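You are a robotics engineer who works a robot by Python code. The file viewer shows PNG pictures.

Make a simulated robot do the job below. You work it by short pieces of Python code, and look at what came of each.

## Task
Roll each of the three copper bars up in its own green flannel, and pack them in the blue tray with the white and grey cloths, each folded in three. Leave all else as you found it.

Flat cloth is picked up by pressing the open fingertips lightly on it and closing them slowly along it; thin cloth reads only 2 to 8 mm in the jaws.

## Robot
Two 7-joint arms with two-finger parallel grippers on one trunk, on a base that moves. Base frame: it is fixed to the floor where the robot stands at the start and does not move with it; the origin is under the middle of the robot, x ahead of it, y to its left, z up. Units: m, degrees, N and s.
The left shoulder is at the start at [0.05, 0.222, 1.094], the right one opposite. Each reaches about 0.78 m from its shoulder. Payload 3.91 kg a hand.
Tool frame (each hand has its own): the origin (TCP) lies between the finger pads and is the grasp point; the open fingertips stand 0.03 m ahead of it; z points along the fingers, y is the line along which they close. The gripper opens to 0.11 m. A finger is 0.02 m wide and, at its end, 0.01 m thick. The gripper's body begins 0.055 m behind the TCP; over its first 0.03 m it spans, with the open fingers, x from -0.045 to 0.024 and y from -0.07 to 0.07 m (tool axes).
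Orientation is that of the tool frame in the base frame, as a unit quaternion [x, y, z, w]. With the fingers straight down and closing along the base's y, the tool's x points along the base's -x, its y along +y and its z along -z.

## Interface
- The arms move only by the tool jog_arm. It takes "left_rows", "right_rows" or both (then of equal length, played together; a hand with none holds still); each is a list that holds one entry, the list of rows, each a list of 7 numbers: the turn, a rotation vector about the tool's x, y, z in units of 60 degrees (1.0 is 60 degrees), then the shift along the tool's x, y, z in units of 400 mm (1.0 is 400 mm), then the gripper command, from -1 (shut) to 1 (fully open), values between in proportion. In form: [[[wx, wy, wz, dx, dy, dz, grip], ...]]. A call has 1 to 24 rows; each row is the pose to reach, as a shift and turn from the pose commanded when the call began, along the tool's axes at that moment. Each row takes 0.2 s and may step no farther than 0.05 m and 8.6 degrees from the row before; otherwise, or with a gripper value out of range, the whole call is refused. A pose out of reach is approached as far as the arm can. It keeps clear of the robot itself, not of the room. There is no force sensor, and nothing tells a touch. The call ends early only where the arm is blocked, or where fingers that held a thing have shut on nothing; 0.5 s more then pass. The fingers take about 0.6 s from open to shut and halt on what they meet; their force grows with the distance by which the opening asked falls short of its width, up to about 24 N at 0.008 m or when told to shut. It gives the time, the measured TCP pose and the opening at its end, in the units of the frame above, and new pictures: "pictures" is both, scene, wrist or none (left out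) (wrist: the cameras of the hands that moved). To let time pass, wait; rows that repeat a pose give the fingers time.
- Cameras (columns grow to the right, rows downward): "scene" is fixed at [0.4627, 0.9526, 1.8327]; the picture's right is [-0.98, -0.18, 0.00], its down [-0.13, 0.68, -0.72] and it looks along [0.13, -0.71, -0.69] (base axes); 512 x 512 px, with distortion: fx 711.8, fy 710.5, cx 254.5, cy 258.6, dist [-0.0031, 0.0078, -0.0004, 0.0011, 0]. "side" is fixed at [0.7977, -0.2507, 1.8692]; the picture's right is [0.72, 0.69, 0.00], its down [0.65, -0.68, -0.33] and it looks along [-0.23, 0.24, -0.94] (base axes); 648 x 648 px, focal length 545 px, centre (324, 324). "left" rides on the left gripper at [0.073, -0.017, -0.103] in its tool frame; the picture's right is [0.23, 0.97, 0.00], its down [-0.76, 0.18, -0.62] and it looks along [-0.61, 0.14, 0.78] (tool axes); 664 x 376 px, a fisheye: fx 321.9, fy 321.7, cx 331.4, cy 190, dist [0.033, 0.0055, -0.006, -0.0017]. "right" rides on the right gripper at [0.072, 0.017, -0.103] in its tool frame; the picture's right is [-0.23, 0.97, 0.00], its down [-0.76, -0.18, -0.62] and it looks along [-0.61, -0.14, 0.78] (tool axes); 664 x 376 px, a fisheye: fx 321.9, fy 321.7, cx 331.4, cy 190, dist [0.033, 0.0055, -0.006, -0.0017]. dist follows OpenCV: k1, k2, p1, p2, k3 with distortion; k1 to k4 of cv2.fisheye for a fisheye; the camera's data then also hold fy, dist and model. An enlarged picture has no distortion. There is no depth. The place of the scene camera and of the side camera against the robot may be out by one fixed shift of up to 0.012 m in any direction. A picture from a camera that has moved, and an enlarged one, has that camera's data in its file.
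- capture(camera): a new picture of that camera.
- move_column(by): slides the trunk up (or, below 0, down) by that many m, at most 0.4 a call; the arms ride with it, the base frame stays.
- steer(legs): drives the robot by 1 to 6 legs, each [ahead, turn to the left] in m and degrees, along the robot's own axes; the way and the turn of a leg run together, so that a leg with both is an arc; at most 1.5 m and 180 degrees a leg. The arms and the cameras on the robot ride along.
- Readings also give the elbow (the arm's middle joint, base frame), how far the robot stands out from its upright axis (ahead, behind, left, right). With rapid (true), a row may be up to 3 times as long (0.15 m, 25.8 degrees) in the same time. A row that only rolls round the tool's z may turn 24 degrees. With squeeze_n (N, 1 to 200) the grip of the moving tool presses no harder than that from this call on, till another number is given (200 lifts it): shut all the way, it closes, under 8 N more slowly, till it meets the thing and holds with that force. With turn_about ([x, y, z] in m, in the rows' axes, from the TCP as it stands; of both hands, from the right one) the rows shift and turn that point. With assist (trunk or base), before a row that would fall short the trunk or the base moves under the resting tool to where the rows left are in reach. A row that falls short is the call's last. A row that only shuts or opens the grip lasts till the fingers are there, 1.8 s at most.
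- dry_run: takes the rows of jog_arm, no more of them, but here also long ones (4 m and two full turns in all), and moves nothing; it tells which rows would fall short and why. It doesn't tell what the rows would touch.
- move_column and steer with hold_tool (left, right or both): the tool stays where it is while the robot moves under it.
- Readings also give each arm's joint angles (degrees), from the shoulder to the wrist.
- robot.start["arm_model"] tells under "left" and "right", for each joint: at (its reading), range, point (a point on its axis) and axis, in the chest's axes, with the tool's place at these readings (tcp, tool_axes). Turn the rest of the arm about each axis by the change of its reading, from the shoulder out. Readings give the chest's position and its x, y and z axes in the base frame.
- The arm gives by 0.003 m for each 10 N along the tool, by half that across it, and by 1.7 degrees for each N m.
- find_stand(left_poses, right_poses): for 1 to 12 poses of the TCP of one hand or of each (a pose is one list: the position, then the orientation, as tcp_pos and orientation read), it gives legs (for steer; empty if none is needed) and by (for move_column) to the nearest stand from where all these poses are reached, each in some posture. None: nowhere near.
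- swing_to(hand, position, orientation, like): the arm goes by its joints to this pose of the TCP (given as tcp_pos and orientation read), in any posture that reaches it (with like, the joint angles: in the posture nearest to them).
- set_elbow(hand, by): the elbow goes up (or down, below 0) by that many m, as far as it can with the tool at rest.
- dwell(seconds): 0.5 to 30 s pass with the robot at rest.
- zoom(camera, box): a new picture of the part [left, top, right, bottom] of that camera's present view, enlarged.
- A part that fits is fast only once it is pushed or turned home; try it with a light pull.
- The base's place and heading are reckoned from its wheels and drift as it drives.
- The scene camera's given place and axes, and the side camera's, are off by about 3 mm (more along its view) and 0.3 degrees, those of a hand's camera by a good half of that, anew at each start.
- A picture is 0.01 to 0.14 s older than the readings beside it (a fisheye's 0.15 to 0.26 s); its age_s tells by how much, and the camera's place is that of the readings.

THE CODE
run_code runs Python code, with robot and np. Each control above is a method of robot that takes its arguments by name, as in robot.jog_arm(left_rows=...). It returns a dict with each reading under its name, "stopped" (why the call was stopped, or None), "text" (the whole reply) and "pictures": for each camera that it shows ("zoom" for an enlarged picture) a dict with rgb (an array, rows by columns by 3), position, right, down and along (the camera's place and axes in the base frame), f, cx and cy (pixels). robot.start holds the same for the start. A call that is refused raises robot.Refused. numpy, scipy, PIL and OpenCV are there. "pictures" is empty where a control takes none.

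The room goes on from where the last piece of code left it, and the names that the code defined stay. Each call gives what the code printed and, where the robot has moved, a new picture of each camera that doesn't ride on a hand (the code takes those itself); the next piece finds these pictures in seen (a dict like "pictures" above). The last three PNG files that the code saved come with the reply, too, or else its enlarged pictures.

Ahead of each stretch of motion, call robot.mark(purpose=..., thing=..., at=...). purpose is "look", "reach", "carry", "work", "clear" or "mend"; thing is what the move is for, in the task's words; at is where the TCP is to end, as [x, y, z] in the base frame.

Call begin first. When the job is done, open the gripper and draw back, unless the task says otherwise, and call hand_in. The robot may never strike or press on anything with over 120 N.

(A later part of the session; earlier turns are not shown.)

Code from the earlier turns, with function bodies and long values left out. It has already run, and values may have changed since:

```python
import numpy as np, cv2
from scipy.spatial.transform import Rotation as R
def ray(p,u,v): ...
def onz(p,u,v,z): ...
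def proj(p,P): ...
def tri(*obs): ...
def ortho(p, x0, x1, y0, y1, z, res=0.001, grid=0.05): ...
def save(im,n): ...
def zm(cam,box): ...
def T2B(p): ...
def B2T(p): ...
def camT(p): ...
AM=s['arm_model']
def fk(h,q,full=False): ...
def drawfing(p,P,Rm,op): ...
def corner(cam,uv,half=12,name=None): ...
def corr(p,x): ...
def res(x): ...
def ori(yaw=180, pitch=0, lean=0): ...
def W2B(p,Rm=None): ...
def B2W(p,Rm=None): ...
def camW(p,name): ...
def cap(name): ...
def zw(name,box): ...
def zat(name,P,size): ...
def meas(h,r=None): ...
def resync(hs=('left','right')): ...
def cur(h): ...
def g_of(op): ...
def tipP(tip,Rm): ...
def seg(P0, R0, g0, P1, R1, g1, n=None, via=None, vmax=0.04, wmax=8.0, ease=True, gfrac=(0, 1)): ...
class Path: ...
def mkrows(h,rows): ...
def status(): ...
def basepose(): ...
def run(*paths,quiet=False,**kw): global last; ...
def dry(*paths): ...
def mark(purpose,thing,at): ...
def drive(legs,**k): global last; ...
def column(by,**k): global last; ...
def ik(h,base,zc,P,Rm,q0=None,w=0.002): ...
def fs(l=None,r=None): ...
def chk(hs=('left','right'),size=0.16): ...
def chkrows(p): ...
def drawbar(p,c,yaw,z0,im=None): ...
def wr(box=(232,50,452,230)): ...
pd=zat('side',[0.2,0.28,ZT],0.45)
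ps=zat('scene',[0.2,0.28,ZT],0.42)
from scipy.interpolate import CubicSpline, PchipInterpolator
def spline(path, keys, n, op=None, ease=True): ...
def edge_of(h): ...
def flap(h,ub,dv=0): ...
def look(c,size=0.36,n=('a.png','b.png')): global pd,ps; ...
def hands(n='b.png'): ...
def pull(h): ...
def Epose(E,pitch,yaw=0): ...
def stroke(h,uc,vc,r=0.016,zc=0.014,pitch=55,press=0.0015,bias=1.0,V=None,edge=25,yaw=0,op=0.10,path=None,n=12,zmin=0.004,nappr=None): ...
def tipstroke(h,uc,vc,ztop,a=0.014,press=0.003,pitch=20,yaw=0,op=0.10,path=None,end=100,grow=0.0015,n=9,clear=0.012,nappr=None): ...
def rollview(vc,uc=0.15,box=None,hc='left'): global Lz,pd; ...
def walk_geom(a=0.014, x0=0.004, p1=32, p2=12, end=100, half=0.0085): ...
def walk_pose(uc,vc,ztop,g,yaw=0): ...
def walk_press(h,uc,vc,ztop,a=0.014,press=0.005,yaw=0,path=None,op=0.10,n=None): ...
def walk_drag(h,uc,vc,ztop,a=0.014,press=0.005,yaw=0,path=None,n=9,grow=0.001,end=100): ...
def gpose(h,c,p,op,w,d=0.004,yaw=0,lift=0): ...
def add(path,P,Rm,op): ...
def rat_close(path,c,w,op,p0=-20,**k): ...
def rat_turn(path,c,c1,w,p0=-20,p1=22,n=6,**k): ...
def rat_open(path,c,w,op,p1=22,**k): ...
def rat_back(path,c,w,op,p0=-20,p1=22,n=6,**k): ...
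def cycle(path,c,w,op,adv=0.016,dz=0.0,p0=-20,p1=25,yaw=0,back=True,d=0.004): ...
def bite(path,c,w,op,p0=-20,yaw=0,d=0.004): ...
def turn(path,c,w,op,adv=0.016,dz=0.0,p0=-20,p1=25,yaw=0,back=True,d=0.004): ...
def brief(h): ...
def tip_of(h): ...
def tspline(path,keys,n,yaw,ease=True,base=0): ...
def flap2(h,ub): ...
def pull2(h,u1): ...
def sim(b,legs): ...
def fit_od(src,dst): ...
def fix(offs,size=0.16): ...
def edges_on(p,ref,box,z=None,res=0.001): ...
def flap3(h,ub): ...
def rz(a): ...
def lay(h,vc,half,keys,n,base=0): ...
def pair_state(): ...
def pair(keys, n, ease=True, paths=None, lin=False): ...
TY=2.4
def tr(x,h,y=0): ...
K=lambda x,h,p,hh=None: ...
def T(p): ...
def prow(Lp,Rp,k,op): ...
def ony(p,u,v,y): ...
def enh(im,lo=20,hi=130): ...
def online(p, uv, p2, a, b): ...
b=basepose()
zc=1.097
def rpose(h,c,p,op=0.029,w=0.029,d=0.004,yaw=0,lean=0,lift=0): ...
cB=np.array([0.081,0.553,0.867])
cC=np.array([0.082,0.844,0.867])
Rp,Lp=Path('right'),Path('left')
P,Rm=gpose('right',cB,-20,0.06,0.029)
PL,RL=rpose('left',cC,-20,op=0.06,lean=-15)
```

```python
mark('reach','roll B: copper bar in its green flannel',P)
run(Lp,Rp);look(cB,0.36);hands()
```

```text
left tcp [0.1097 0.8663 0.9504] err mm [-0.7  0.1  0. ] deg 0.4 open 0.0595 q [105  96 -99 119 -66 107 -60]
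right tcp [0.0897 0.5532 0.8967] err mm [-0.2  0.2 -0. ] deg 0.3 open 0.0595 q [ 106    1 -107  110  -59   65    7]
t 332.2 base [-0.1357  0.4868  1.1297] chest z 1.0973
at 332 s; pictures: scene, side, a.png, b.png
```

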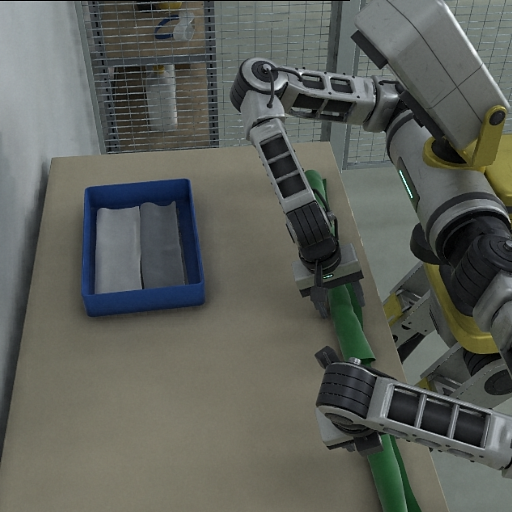

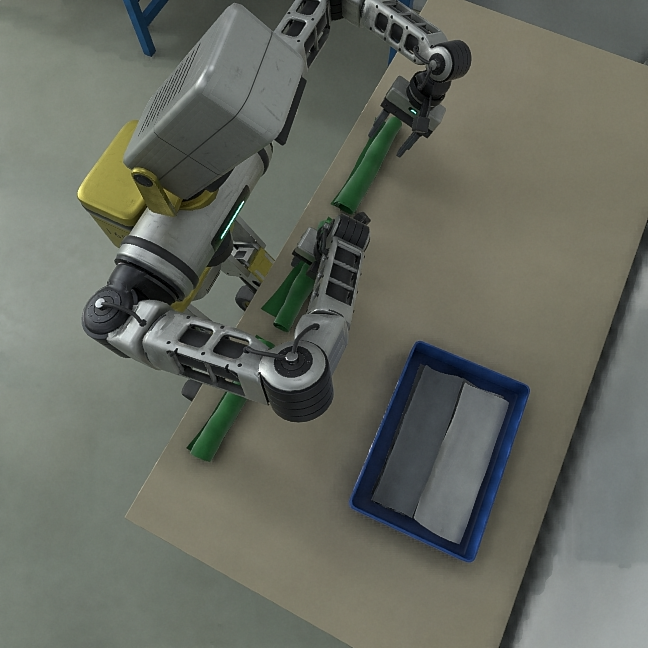

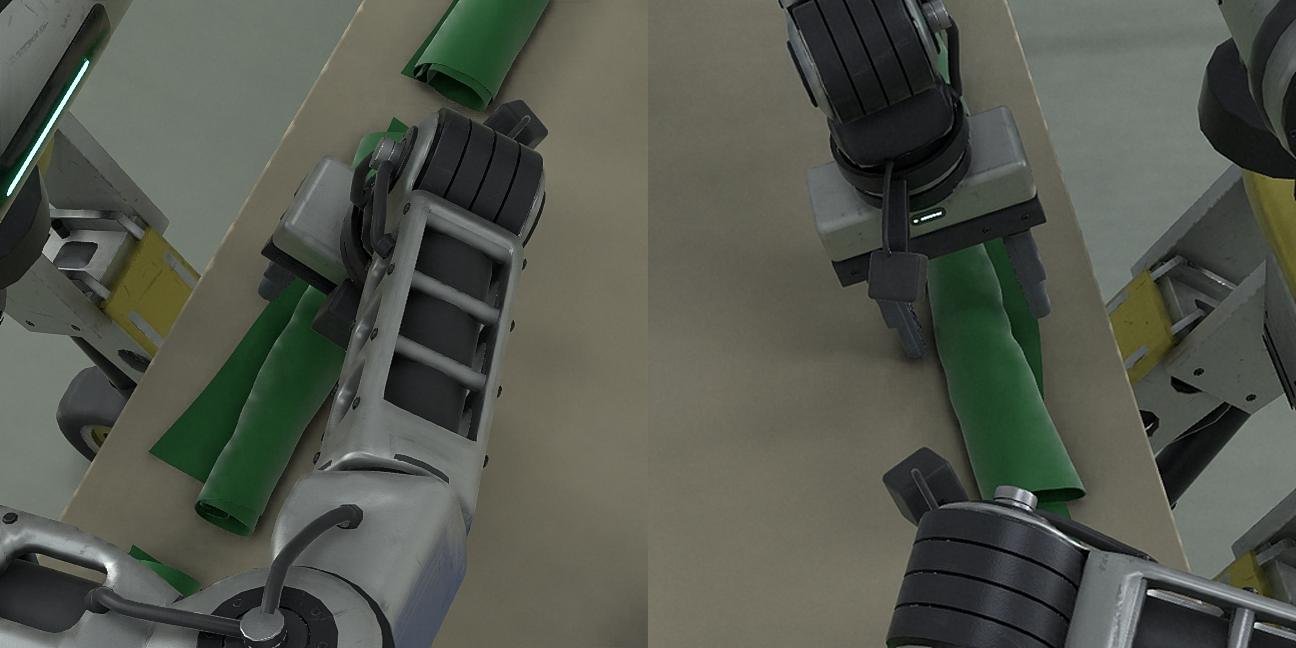

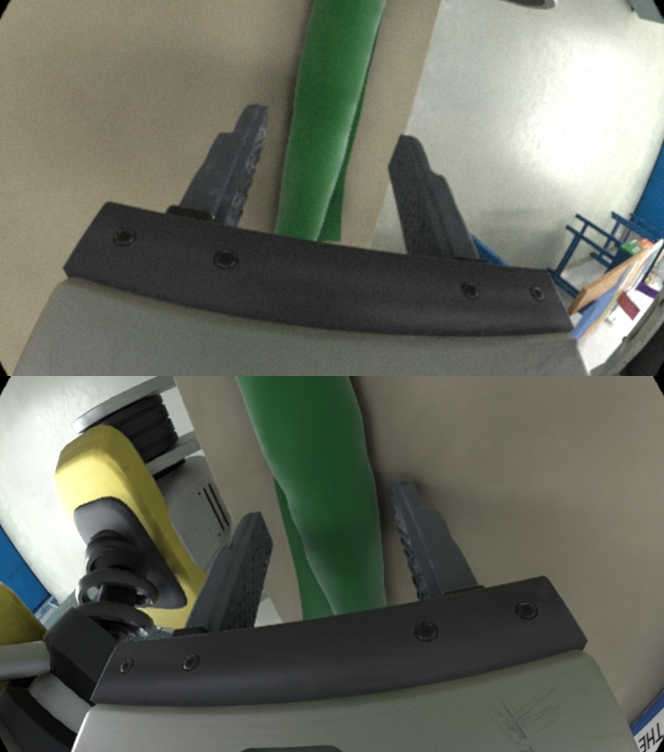

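```python
Rp=Path('right');bite(Rp,cB,0.029,0.06)
c1=turn(Rp,cB,0.029,0.06)
print(chkrows(Rp));r=dry(Rp)
if 'every row' in r['text']:
    mark('work','roll B: copper bar in its green flannel',gpose('right',c1,-20,0.06,0.029)[0])
    run(Rp);cB=c1;look(cB,0.36);hands()
```

```text
(np.float64(0.006), np.float64(8.4))
dry 16 rows: right hand would fall short: row 9, 10, 11 (row 9: the arm would meet the robot's body; short by 0.007 m and 8.0 degrees; another posture of the arm reaches the last pose; with assist the robot looks for a place from which the rows are in reach)
at 332 s; pictures: scene, side
```

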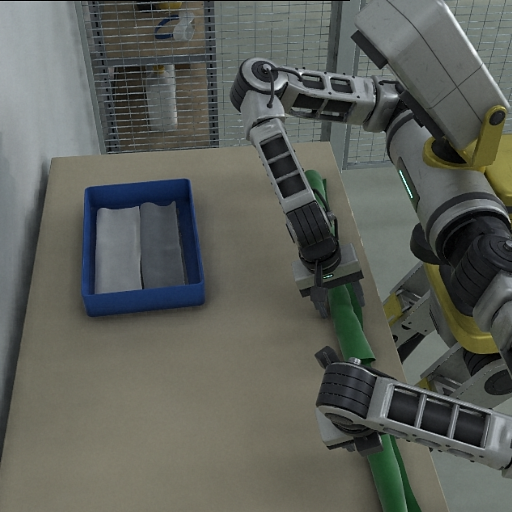

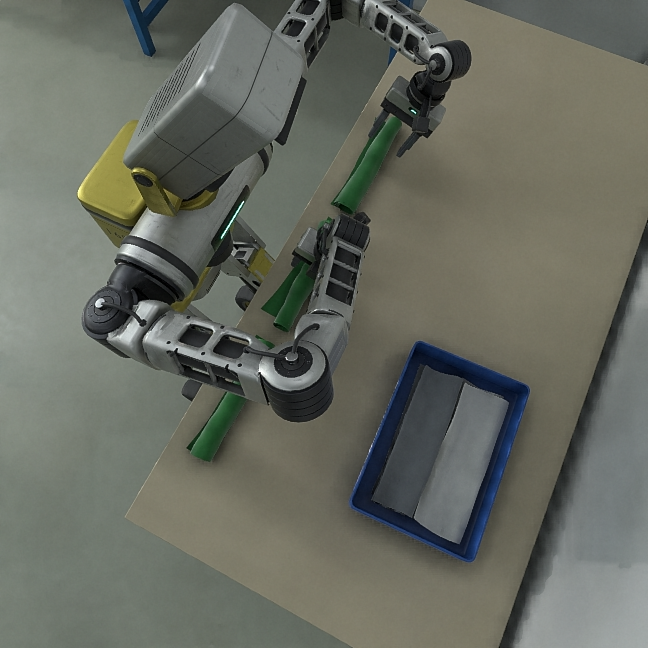

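```python
Rp=Path('right');bite(Rp,cB,0.029,0.06)
c1=turn(Rp,cB,0.029,0.06,adv=0.013,p1=16)
print(chkrows(Rp));r=dry(Rp)
if 'every row' in r['text']:
    mark('work','roll B: copper bar in its green flannel',gpose('right',c1,-20,0.06,0.029)[0])
    run(Rp);cB=c1;look(cB,0.36);hands()
```

```text
(np.float64(0.006), np.float64(8.2))
dry 14 rows: every row is in reach
left tcp [0.1098 0.8661 0.9497] err mm [-0.6 -0.2 -0.7] deg 0.4 open 0.0595 q [105  96 -99 119 -66 107 -60]
right tcp [0.077  0.5527 0.8971] err mm [ 0.1 -0.3  0.4] deg 0.1 open 0.0601 q [ 107    0 -107  112  -58   64    9]
t 335.8 base [-0.1357  0.4868  1.1297] chest z 1.0973
at 336 s; pictures: scene, side, a.png, b.png
```

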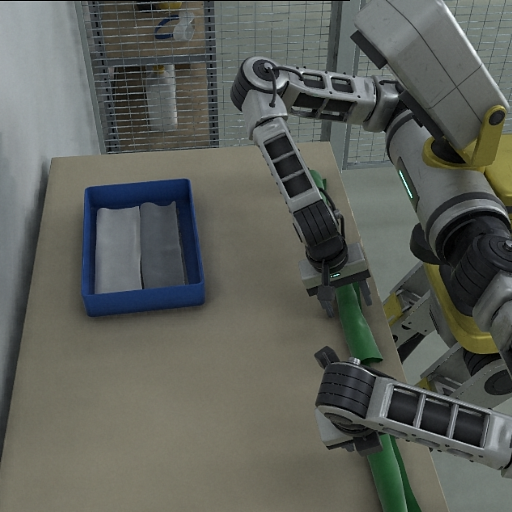

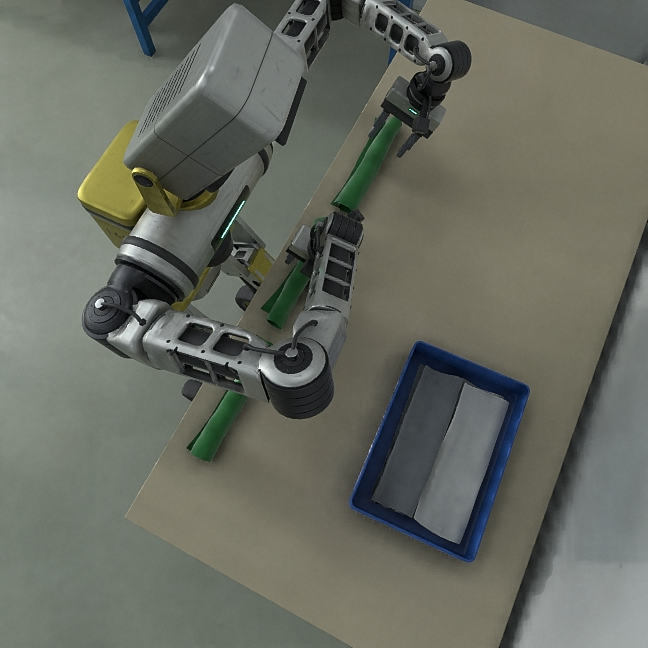

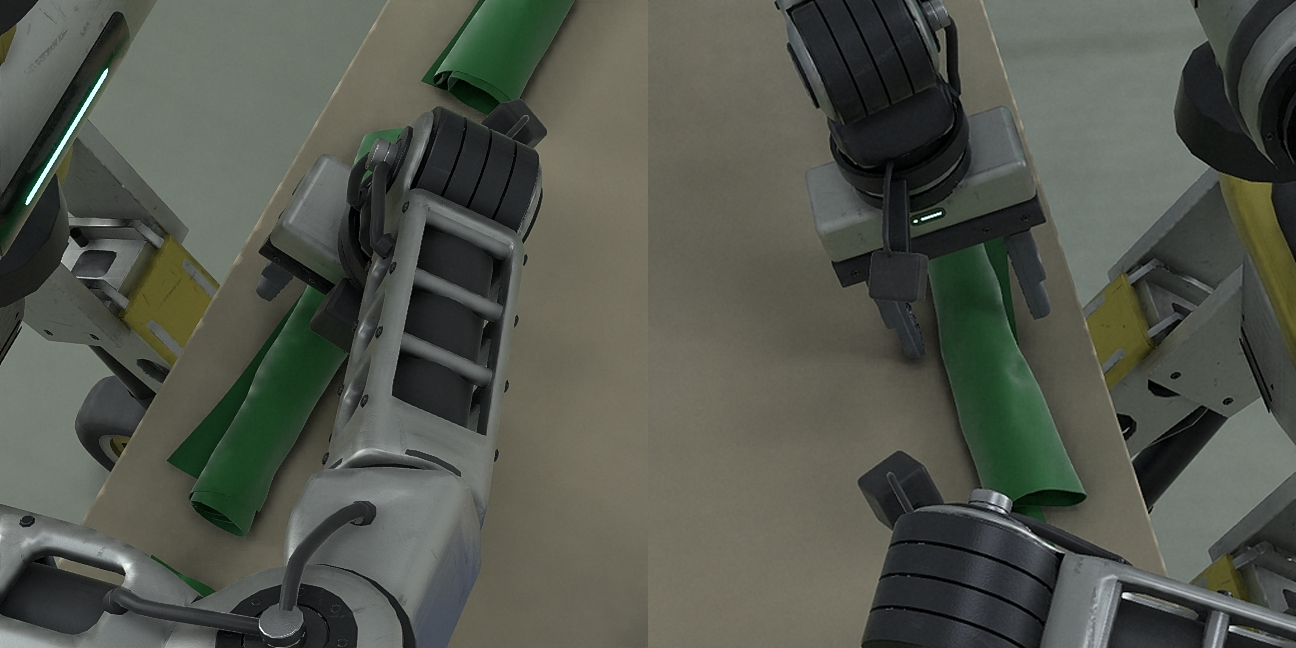

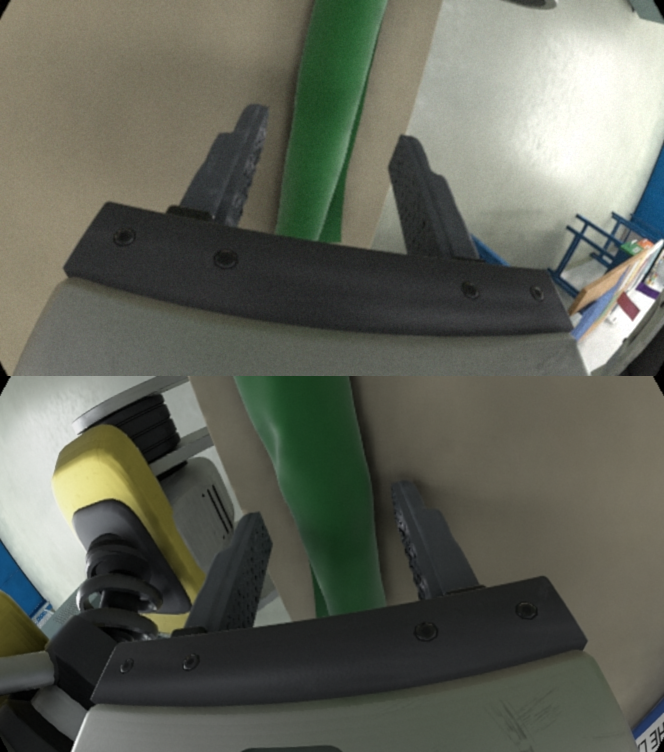

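```python
cB=np.array([0.0675,0.553,0.867]);D=0.009
Rp=Path('right')
add(Rp,*gpose('right',cB,-17,0.048,0.029,d=0.007),0.048)
add(Rp,*gpose('right',cB,-15,0.036,0.029,d=D),0.036)
add(Rp,*gpose('right',cB,-15,0.029,0.029,d=D),0.029)
add(Rp,*gpose('right',cB,-15,0.029,0.029,d=D),0)
mark('reach','roll B: copper bar in its green flannel',Rp.P)
run(Rp)
Rp=Path('right')
for dz,du in ((0.003,0),(0.011,0),(0.024,0.001),(0.038,0.003),(0.048,0.006)):
    add(Rp,*gpose('right',cB+[du,0,dz],-15,0.029,0.029,d=D),0)
r=dry(Rp)
mark('carry','roll B: copper bar in its green flannel',gpose('right',tr(0.06,0.021),15,0.029,0.029,d=D)[0])
run(Rp);look(cB+[0,0,0.04],0.36);hands()
```

```text
left tcp [0.1099 0.866  0.9496] err mm [-0.5 -0.3 -0.8] deg 0.5 open 0.0595 q [105  95 -99 119 -66 107 -60]
right tcp [0.0732 0.5531 0.8882] err mm [0.2 0.1 0.9] deg 0.3 open 0.0307 q [ 110   -2 -109  114  -62   59   14]
t 337.4 base [-0.1357  0.4868  1.1297] chest z 1.0975
dry 5 rows: every row is in reach
left tcp [0.1101 0.8661 0.9496] err mm [-0.3 -0.2 -0.8] deg 0.4 open 0.0595 q [105  95 -99 119 -66 107 -60]
right tcp [0.079  0.5529 0.9353] err mm [ 0.1 -0.1  0. ] deg 0.2 open 0.0276 q [ 114    1 -103  114  -56   65   12]
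t 339.4 base [-0.1357  0.4868  1.1297] chest z 1.0974
at 339 s; pictures: scene, side, a.png, b.png
```

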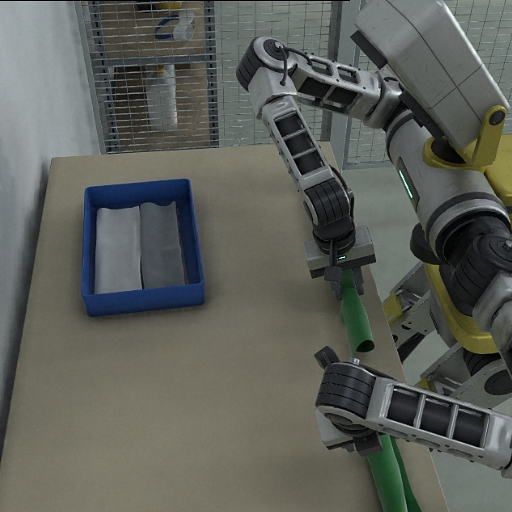

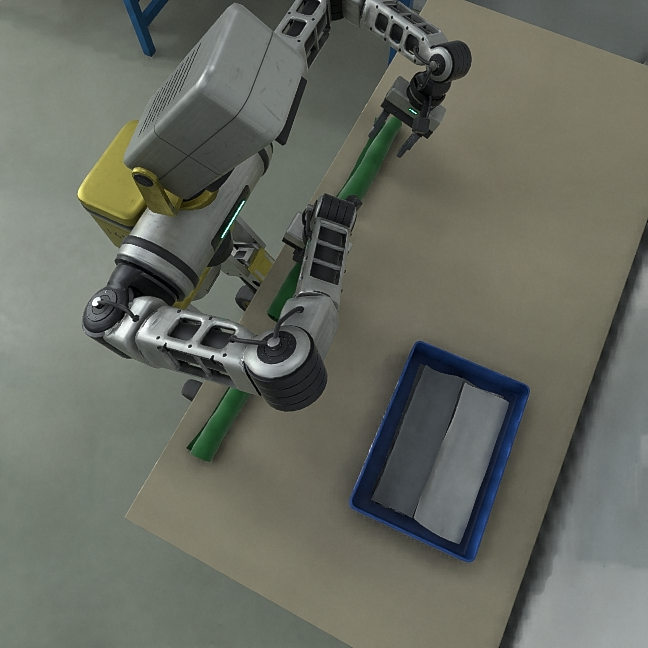

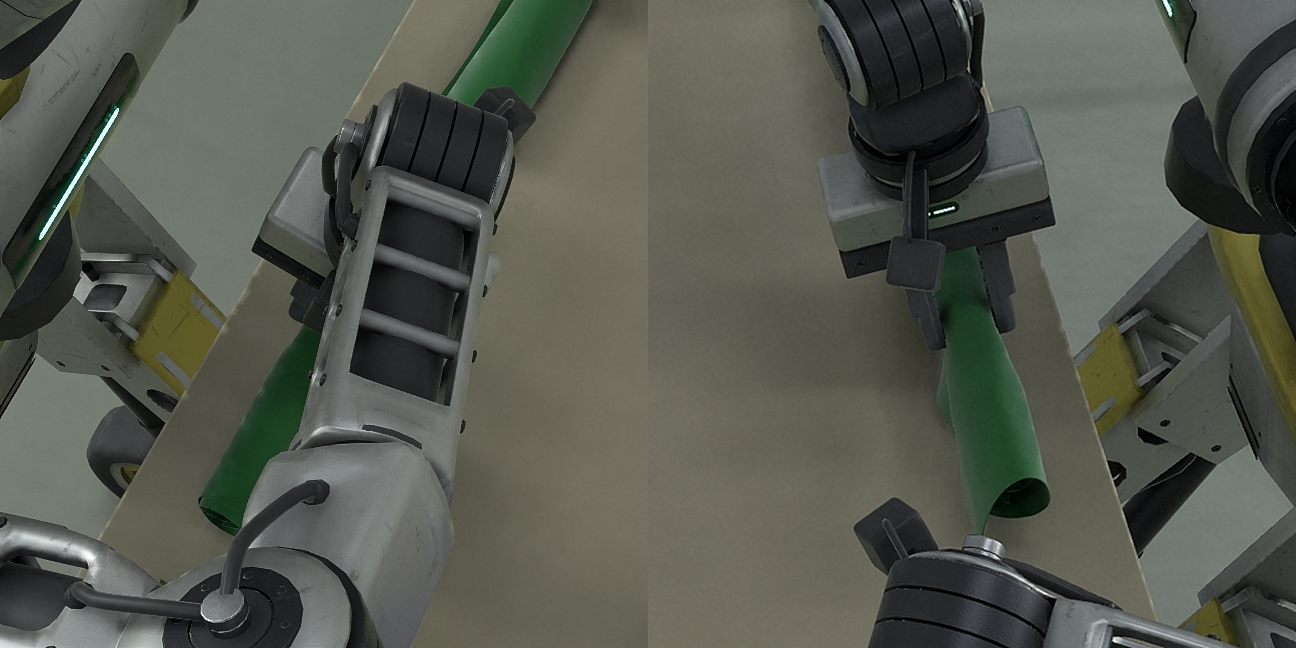

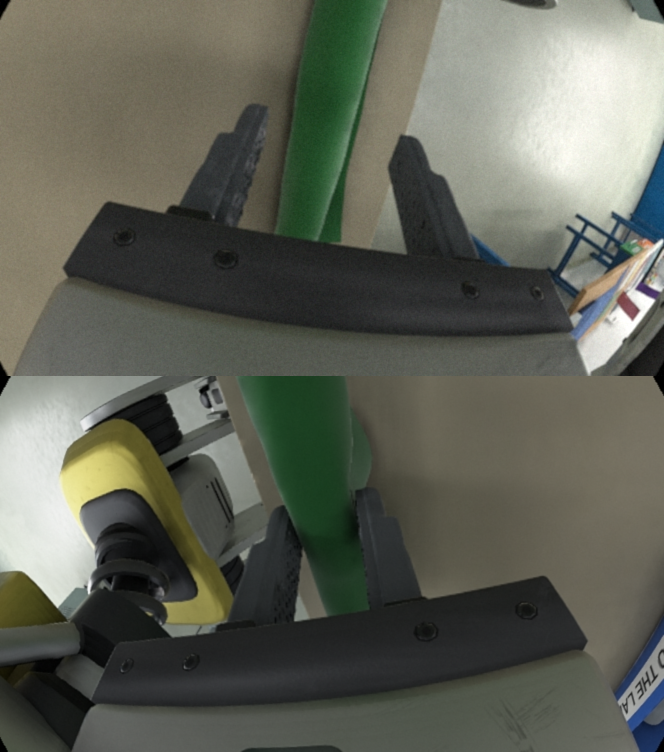

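```python
zr=zw('right',[210,20,450,260]);zs=zat('scene',cB+[0.005,0.06,0.035],0.2)
save(np.hstack([cv2.convertScaleAbs(zr['rgb'],alpha=1.7),cv2.convertScaleAbs(cv2.resize(zs['rgb'],(664,664),interpolation=cv2.INTER_CUBIC),alpha=1.6)]),'a.png')
def onv(p,u,v,y):
    o,d=ray(p,u,v);return o+d*(y-o[1])/d[1]
k=ps['rgb'].shape[0]/648
for px in [(1020-648,497),(992-648,510),(1049-648,497),(1025-648,478),(985-648,532)]: print(onv(ps,px[0]*k,px[1]*k,0.682).round(4))
print(tip_of('right'))
```

```text
[0.0723 0.682  0.9168]
[0.0859 0.682  0.9081]
[0.0571 0.682  0.9148]
[0.0715 0.682  0.9316]
[0.0877 0.682  0.8905]
[0.0712 0.553  0.9063]
at 339 s; pictures: a.png
```

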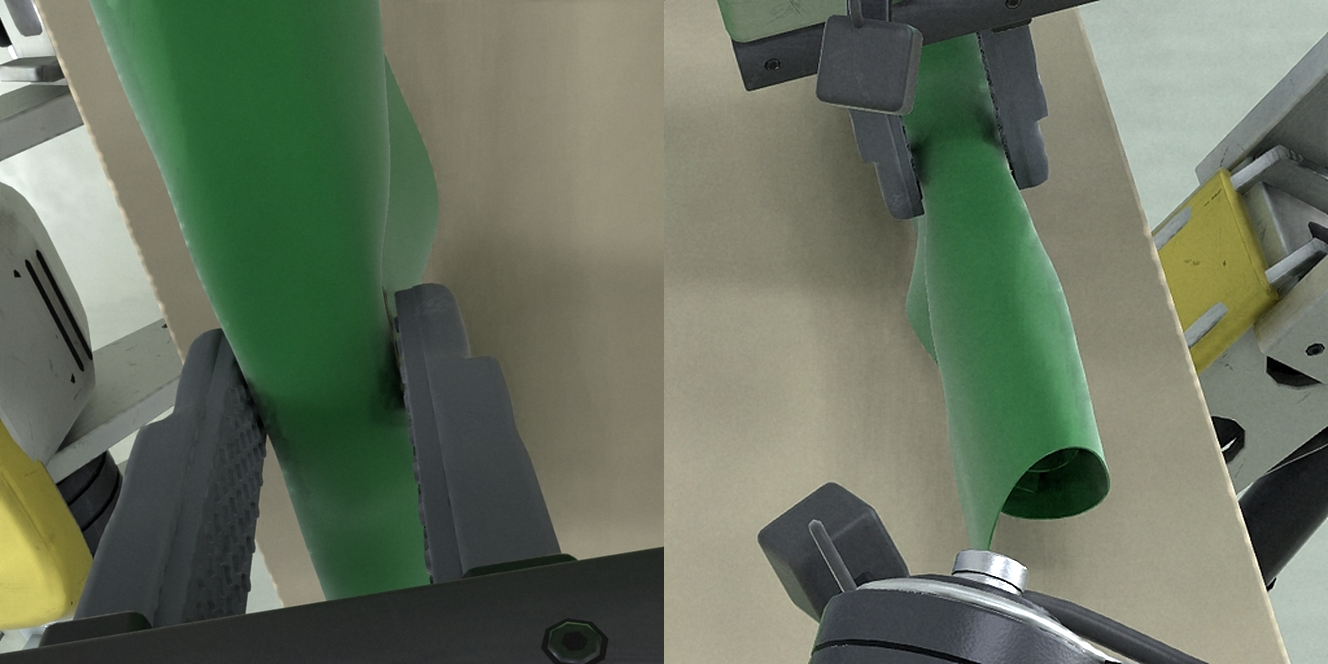

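```python
def rspline(path,keys,n,lean=0,d=0.009,e0=.15,e1=.15):
    t=np.array([k[0] for k in keys]);f=PchipInterpolator(t,np.array([np.r_[k[1],k[2],k[3]] for k in keys],float))
    for i in range(1,n+1):
        x=i/n;v_=1/(1-e0/2-e1/2)
        x=v_*x*x/(2*e0) if x<e0 else (1-v_*(1-x)**2/(2*e1) if x>1-e1 else v_*(x-e0/2))
        v=f(x);P,Rm=rpose(path.h,v[:3],v[3],d=d,yaw=v[4],lean=lean);path.rows.append((P,Rm,path.g));path.P,path.R=P,Rm
    return path
c0=cB+[0.006,0,0.048]
keys=[(0,c0,-15,0),(0.2,[0.125,0.53,0.97],-10,0),(0.55,[0.27,0.42,0.997],3,1.5),(0.8,tr(-0.065,0.138,0.003),12,TY),(0.9,tr(-0.025,0.118,-0.002),15,TY),(1,tr(0.0,0.085,-0.002),15,TY)]
Rp=rspline(Path('right'),keys,20)
print(chkrows(Rp));r=dry(Rp)
if 'every row' in r['text']:
    run(Rp);look(tr(0.01,0.04),0.42);hands()
```

```text
(np.float64(0.033), np.float64(2.4))
dry 20 rows: every row is in reach
left tcp [0.1106 0.8658 0.9495] err mm [ 0.2 -0.4 -0.9] deg 0.4 open 0.0595 q [105  95 -99 119 -66 107 -60]
right tcp [0.4371 0.3489 0.9604] err mm [-0.   0.6  0.1] deg 0.1 open 0.0276 q [ 109   28 -111   80  -82   72  -42]
t 344.5 base [-0.1357  0.4868  1.1297] chest z 1.0973
at 345 s; pictures: scene, side, a.png, b.png
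```

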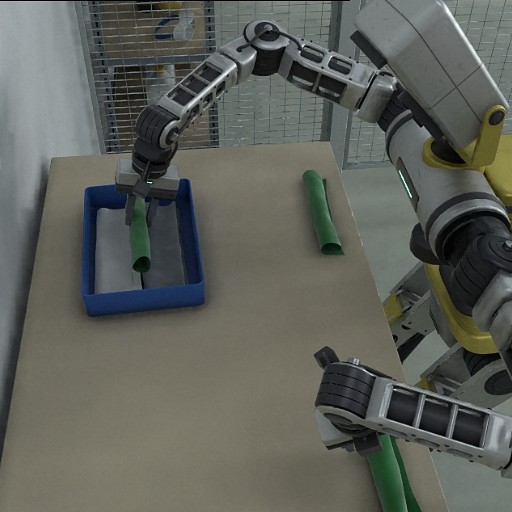

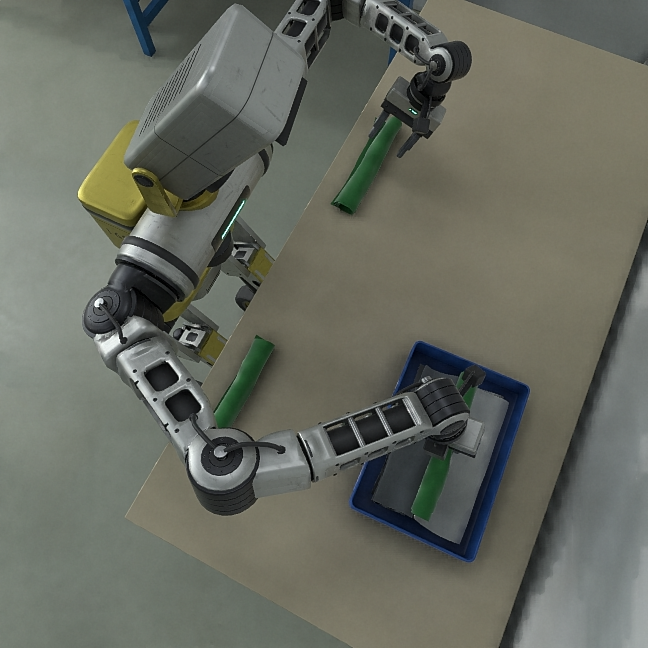

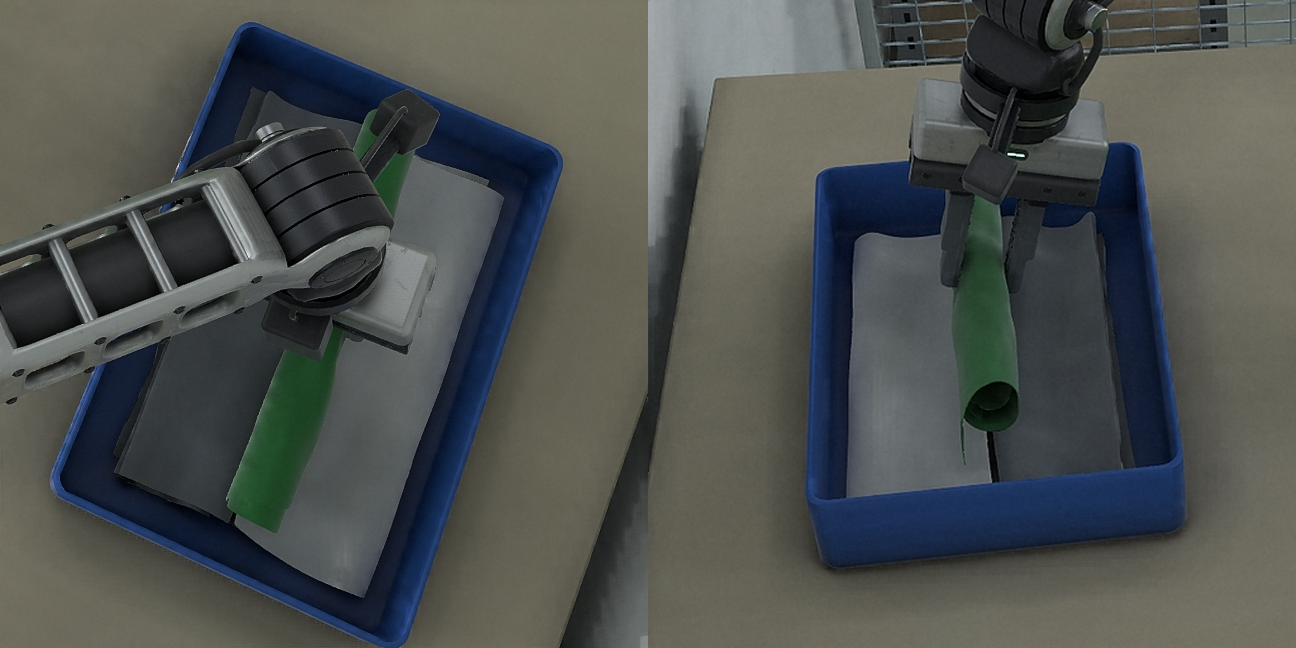

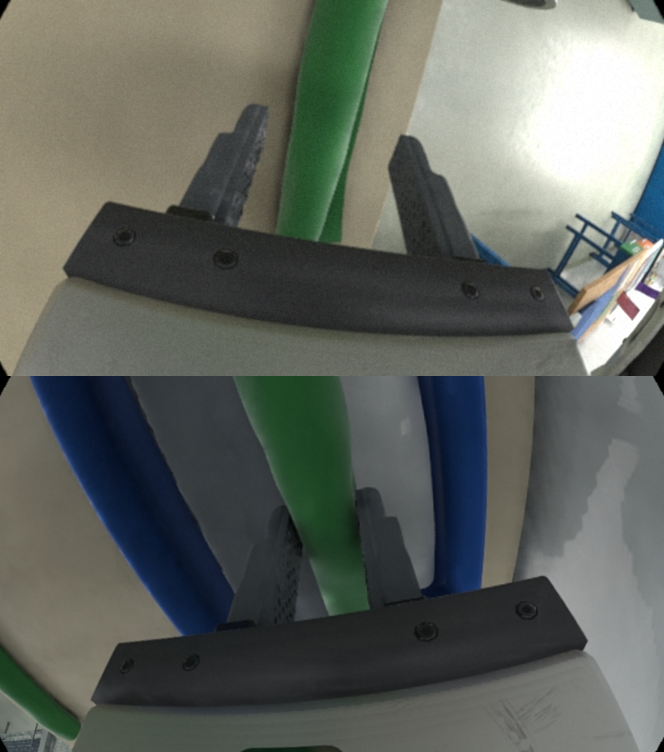

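```python
k=ps['rgb'].shape[0]/648
for nm,px in [('centre',(992-648,407)),('top',(995-648,381)),('bottom',(990-648,431)),('tail',(964-648,464))]:
    print(nm,ony(ps,px[0]*k,px[1]*k,0.128).round(4))
for px in [(227,505),(277,531),(372,112)]: print(T(onz(pd,*px,0.855+0.085)).round(4))
zs=zat('scene',tr(0.005,0.06,0.11),0.15);save(cv2.convertScaleAbs(cv2.resize(zs['rgb'],(700,700),interpolation=cv2.INTER_CUBIC),alpha=1.6),'a.png')
```

```text
centre [-0.0014  0.128   0.0884]
top [-0.0052  0.128   0.1088]
bottom [0.0017 0.128  0.0692]
tail [0.0197 0.128  0.0441]
[-0.0141 -0.1261  0.085 ]
[ 0.0167 -0.1275  0.085 ]
[-0.0148  0.1248  0.085 ]
at 345 s; pictures: a.png
```

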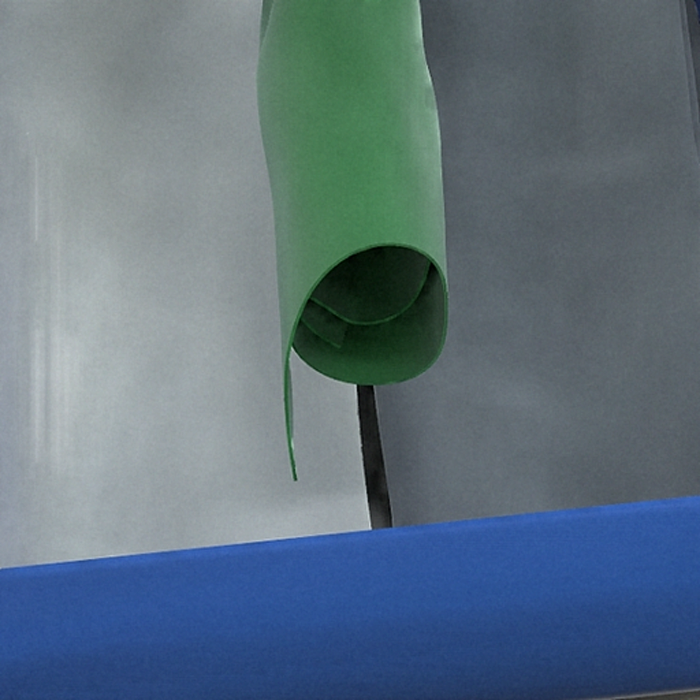

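```python
y=-0.002
keys=[(0,tr(0,0.085,y),15,TY),(0.26,tr(0.012,0.064,y),15,TY),(0.52,tr(0.028,0.047,y),15,TY),(0.72,tr(0.045,0.036,y),15,TY),(0.88,tr(0.058,0.029,y),15,TY),(1,tr(0.060,0.0215,y),15,TY)]
Rp=rspline(Path('right'),keys,9)
print(chkrows(Rp));r=dry(Rp)
if 'every row' in r['text']:
    run(Rp);look(tr(0.04,0.02),0.42);hands()
    zs=zat('scene',tr(0.05,0.02,0.03),0.26);save(cv2.convertScaleAbs(cv2.resize(zs['rgb'],(800,800),interpolation=cv2.INTER_CUBIC),alpha=1.6),'c.png')
```

```text
(np.float64(0.014), np.float64(0.0))
dry 9 rows: every row is in reach
left tcp [0.1099 0.866  0.9496] err mm [-0.5 -0.2 -0.8] deg 0.5 open 0.0595 q [105  95 -99 119 -66 107 -60]
right tcp [0.4957 0.3516 0.9017] err mm [-1.4  0.8  4.9] deg 0.3 open 0.0276 q [  98   18 -111   58  -83   67  -53]
t 346.6 base [-0.1357  0.4868  1.1297] chest z 1.0974
at 347 s; pictures: scene, side, a.png, b.png, c.png
```

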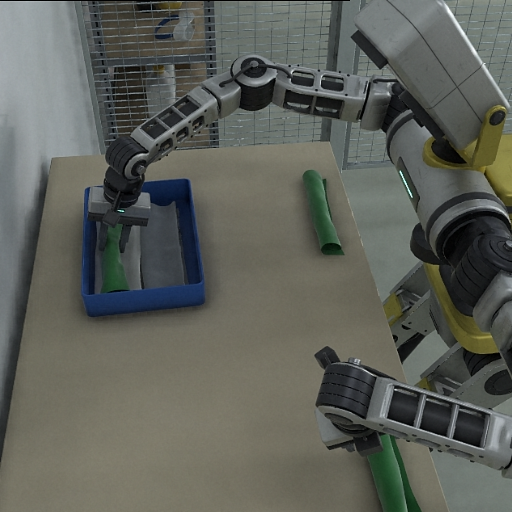

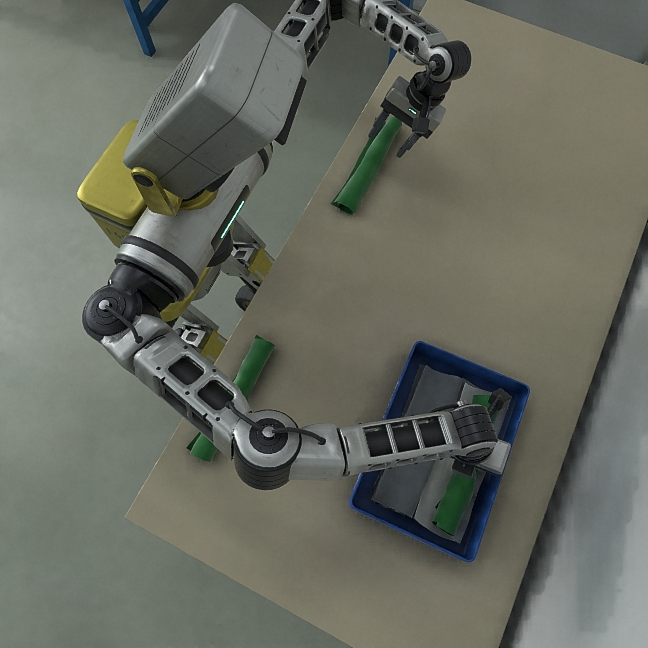

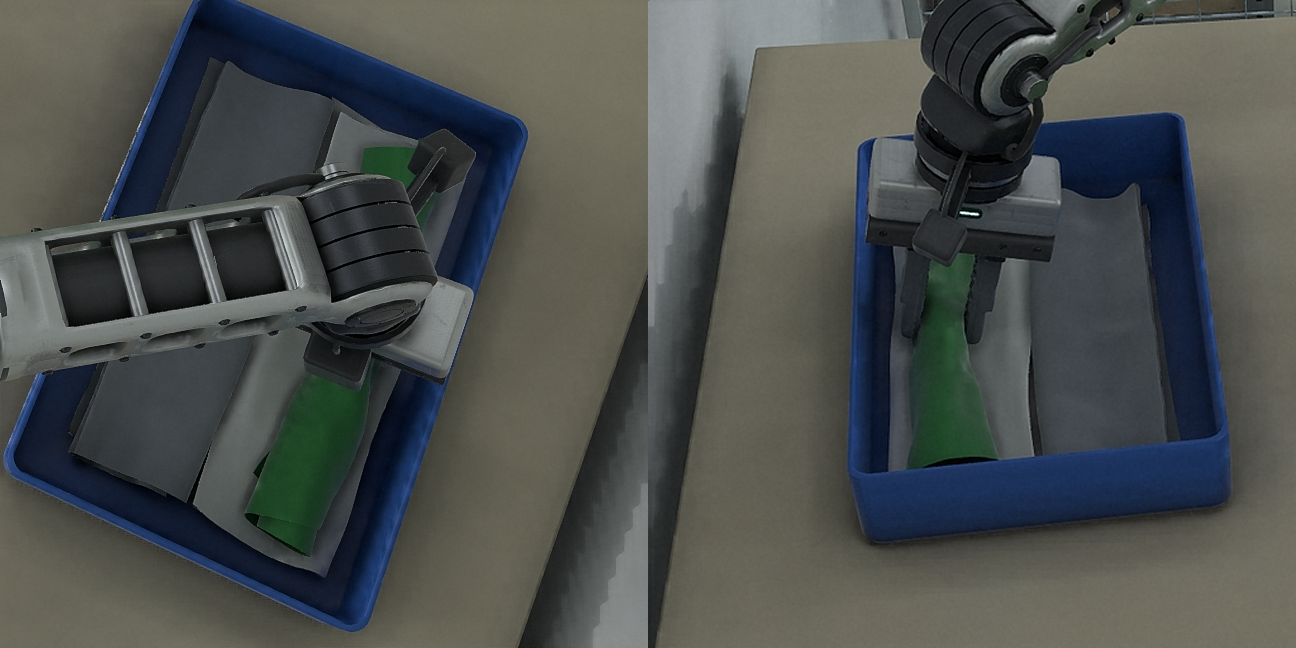

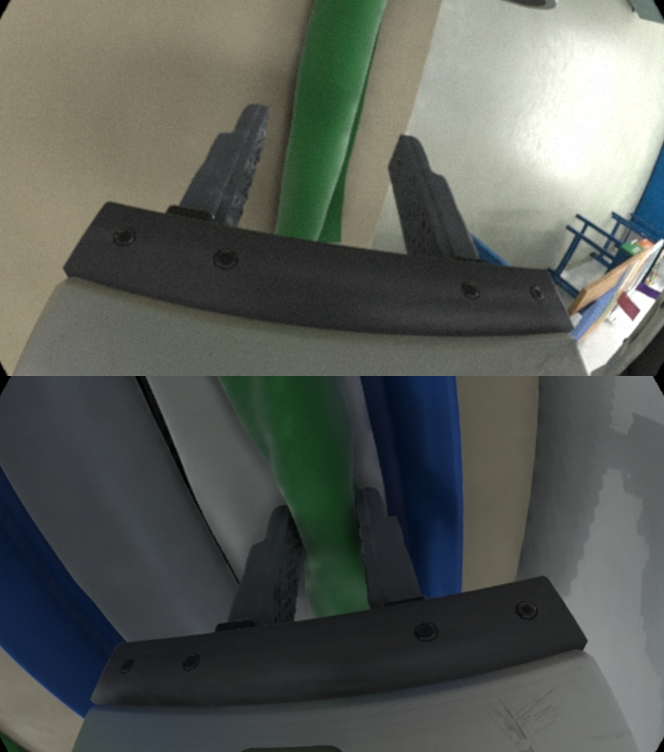

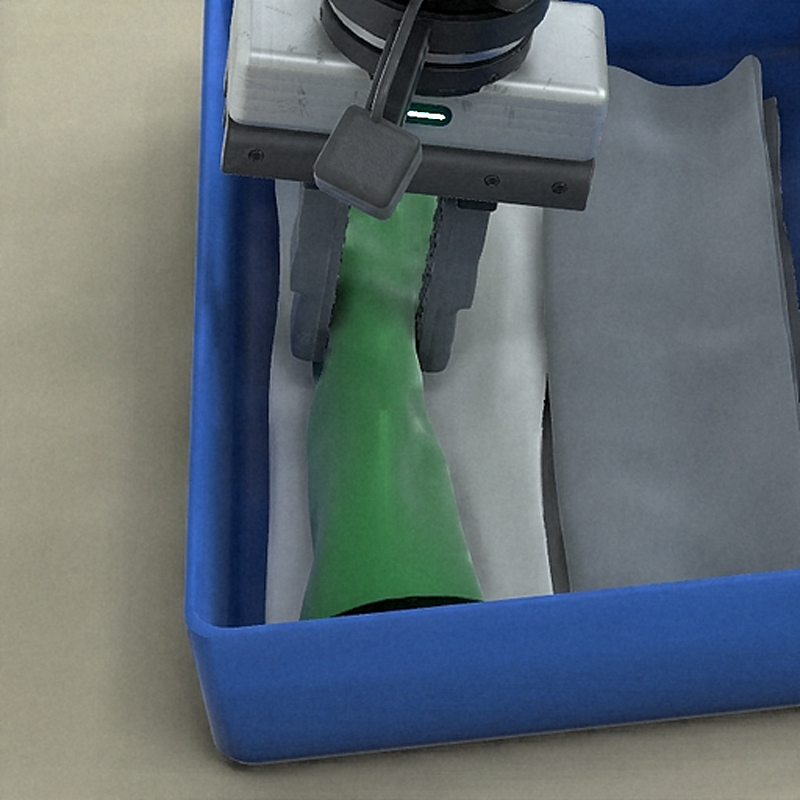

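```python
cA=np.array([0.073,0.266,0.867])
Rp=Path('right')
for hh,op in((0.026,0.036),(0.028,0.044),(0.038,0.045),(0.058,0.046),(0.085,0.048)):
    add(Rp,*rpose('right',tr(0.060-(hh-0.026)*0.2,hh,y),15,d=D,yaw=TY),op)
n1=len(Rp.rows)
P,Rm=gpose('right',cA,-21,0.06,0.029,d=0.005)
Rp.to(P,Rm,0.06,via=[[0.44,0.345,1.03],[0.2,0.28,1.0],P-0.09*Rm[:,2],P-0.075*Rm[:,2]],n=18,gfrac=(0.1,0.6))
print(chkrows(Rp))
for (c,Rc,_) in Rp.rows: print((c+0.03*Rc[:,2]).round(3))
r=dry(Rp)
```

```text
(np.float64(0.032), np.float64(2.5))
[0.505 0.351 0.872]
[0.504 0.351 0.874]
[0.502 0.351 0.884]
[0.498 0.351 0.904]
[0.493 0.351 0.931]
[0.49  0.35  0.935]
[0.48  0.349 0.944]
[0.46  0.345 0.954]
[0.43  0.338 0.963]
[0.397 0.331 0.967]
[0.365 0.323 0.97 ]
[0.332 0.316 0.97 ]
[0.299 0.308 0.97 ]
[0.267 0.301 0.968]
[0.234 0.293 0.964]
[0.201 0.286 0.96 ]
[0.169 0.279 0.953]
[0.138 0.273 0.944]
[0.109 0.268 0.928]
[0.089 0.266 0.904]
[0.078 0.266 0.884]
[0.073 0.266 0.872]
[0.071 0.266 0.868]
dry 23 rows: every row is in reach
at 347 s; pictures: scene, side
```

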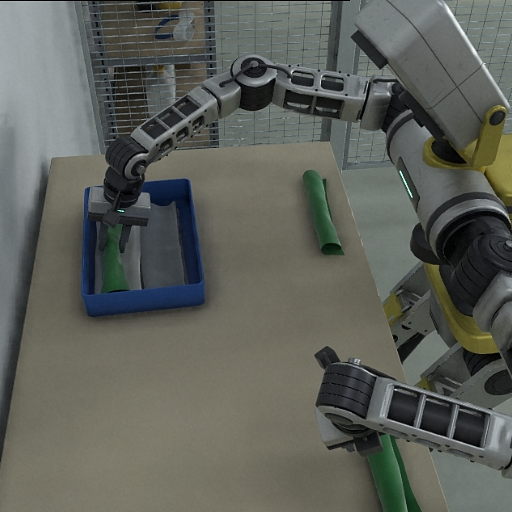

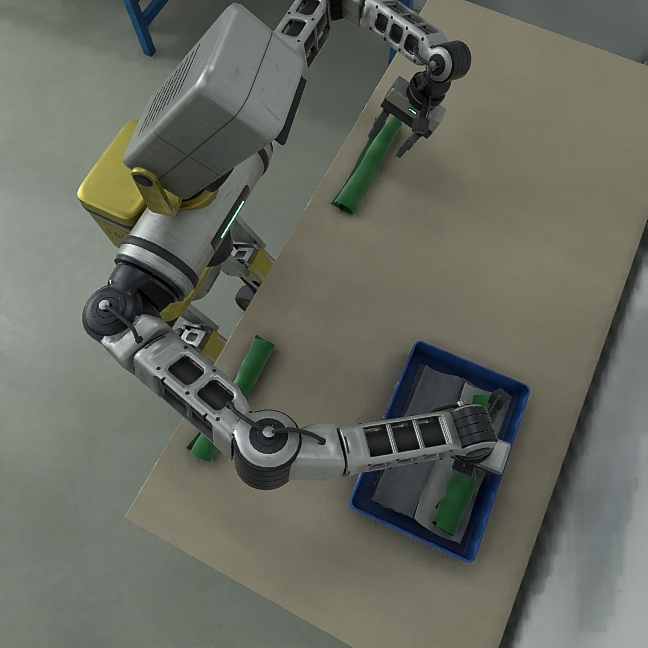

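```python
def tipspline(path,pts,R1,op1,n,t=None,rfrac=(0.15,0.85),gfrac=(0.2,0.7),e0=.15,e1=.2):
    R0,g0,g1=path.R,path.g,g_of(op1);C=np.array([path.P+0.03*R0[:,2]]+[np.array(p,float) for p in pts])
    if t is None:
        s_=np.r_[0,np.cumsum(np.linalg.norm(np.diff(C,axis=0),axis=1)**0.8)];t=s_/s_[-1]
    f=PchipInterpolator(t,C);rv=R.from_matrix(R0.T@R1).as_rotvec();v_=1/(1-e0/2-e1/2)
    for i in range(1,n+1):
        x=i/n;x=v_*x*x/(2*e0) if x<e0 else (1-v_*(1-x)**2/(2*e1) if x>1-e1 else v_*(x-e0/2))
        a=np.clip((x-rfrac[0])/(rfrac[1]-rfrac[0]),0,1);a=a*a*(3-2*a);Rm=R0@R.from_rotvec(rv*a).as_matrix()
        g=g0+(g1-g0)*np.clip((x-gfrac[0])/(gfrac[1]-gfrac[0]),0,1)
        path.rows.append((tipP(f(x),Rm),Rm,g));path.P,path.R,path.g=path.rows[-1]
    return path
Rp=Path('right')
for hh,op in((0.026,0.036),(0.028,0.044)): add(Rp,*rpose('right',tr(0.060-(hh-0.026)*0.2,hh,y),15,d=D,yaw=TY),op)
t0=Rp.P+0.03*Rp.R[:,2];z0=Rp.R[:,2];tA=P+0.03*Rm[:,2]
tipspline(Rp,[t0-0.045*z0,[0.44,0.342,0.953],[0.30,0.308,0.962],[0.15,0.274,0.948],tA-0.045*Rm[:,2],tA],Rm,0.06,21)
print(chkrows(Rp))
for (c,Rc,_) in Rp.rows: print((c+0.03*Rc[:,2]).round(3),end=' ')
r=dry(Rp)
if 'every row' in r['text']:
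    R1,R2=Path('right'),Path('right');R1.rows=Rp.rows[:2];R2.rows=Rp.rows[2:]
    mark('clear','roll B: copper bar in its green flannel',Rp.rows[1][0]);run(R1)
    mark('reach','roll A: copper bar in its green flannel',P);run(R2);look(tr(0.02,0.02),0.42);hands()
```

```text
(np.float64(0.033), np.float64(4.4))
[0.505 0.351 0.872] [0.504 0.351 0.874] [0.504 0.351 0.879] [0.502 0.351 0.892] [0.496 0.351 0.912] [0.482 0.349 0.932] [0.456 0.345 0.948] [0.429 0.34  0.955] [0.399 0.333 0.958] [0.366 0.325 0.96 ] [0.332 0.316 0.962] [0.299 0.308 0.962] [0.266 0.3   0.961] [0.232 0.291 0.959] [0.199 0.284 0.956] [0.168 0.277 0.951] [0.139 0.272 0.945] [0.111 0.268 0.931] [0.09  0.266 0.913] [0.079 0.266 0.896] [0.074 0.266 0.881] [0.072 0.266 0.871] [0.071 0.266 0.868] dry 23 rows: every row is in reach
left tcp [0.11   0.866  0.9495] err mm [-0.4 -0.2 -0.9] deg 0.4 open 0.0595 q [105  95 -99 119 -66 107 -60]
right tcp [0.4966 0.3509 0.9036] err mm [-0.1  0.1  0.3] deg 0.2 open 0.0437 q [  99   19 -111   58  -82   67  -53]
t 348.2 base [-0.1357  0.4868  1.1297] chest z 1.0973
left tcp [0.1099 0.866  0.9496] err mm [-0.5 -0.2 -0.8] deg 0.5 open 0.0595 q [105  96 -99 120 -66 107 -60]
right tcp [0.0816 0.266  0.8957] err mm [-0.3  0.  -0.2] deg 0.2 open 0.0595 q [ 112   67 -121  142  -72   83  -20]
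t 352.7 base [-0.1357  0.4868  1.1297] chest z 1.0984
at 353 s; pictures: scene, side, a.png, b.png
```

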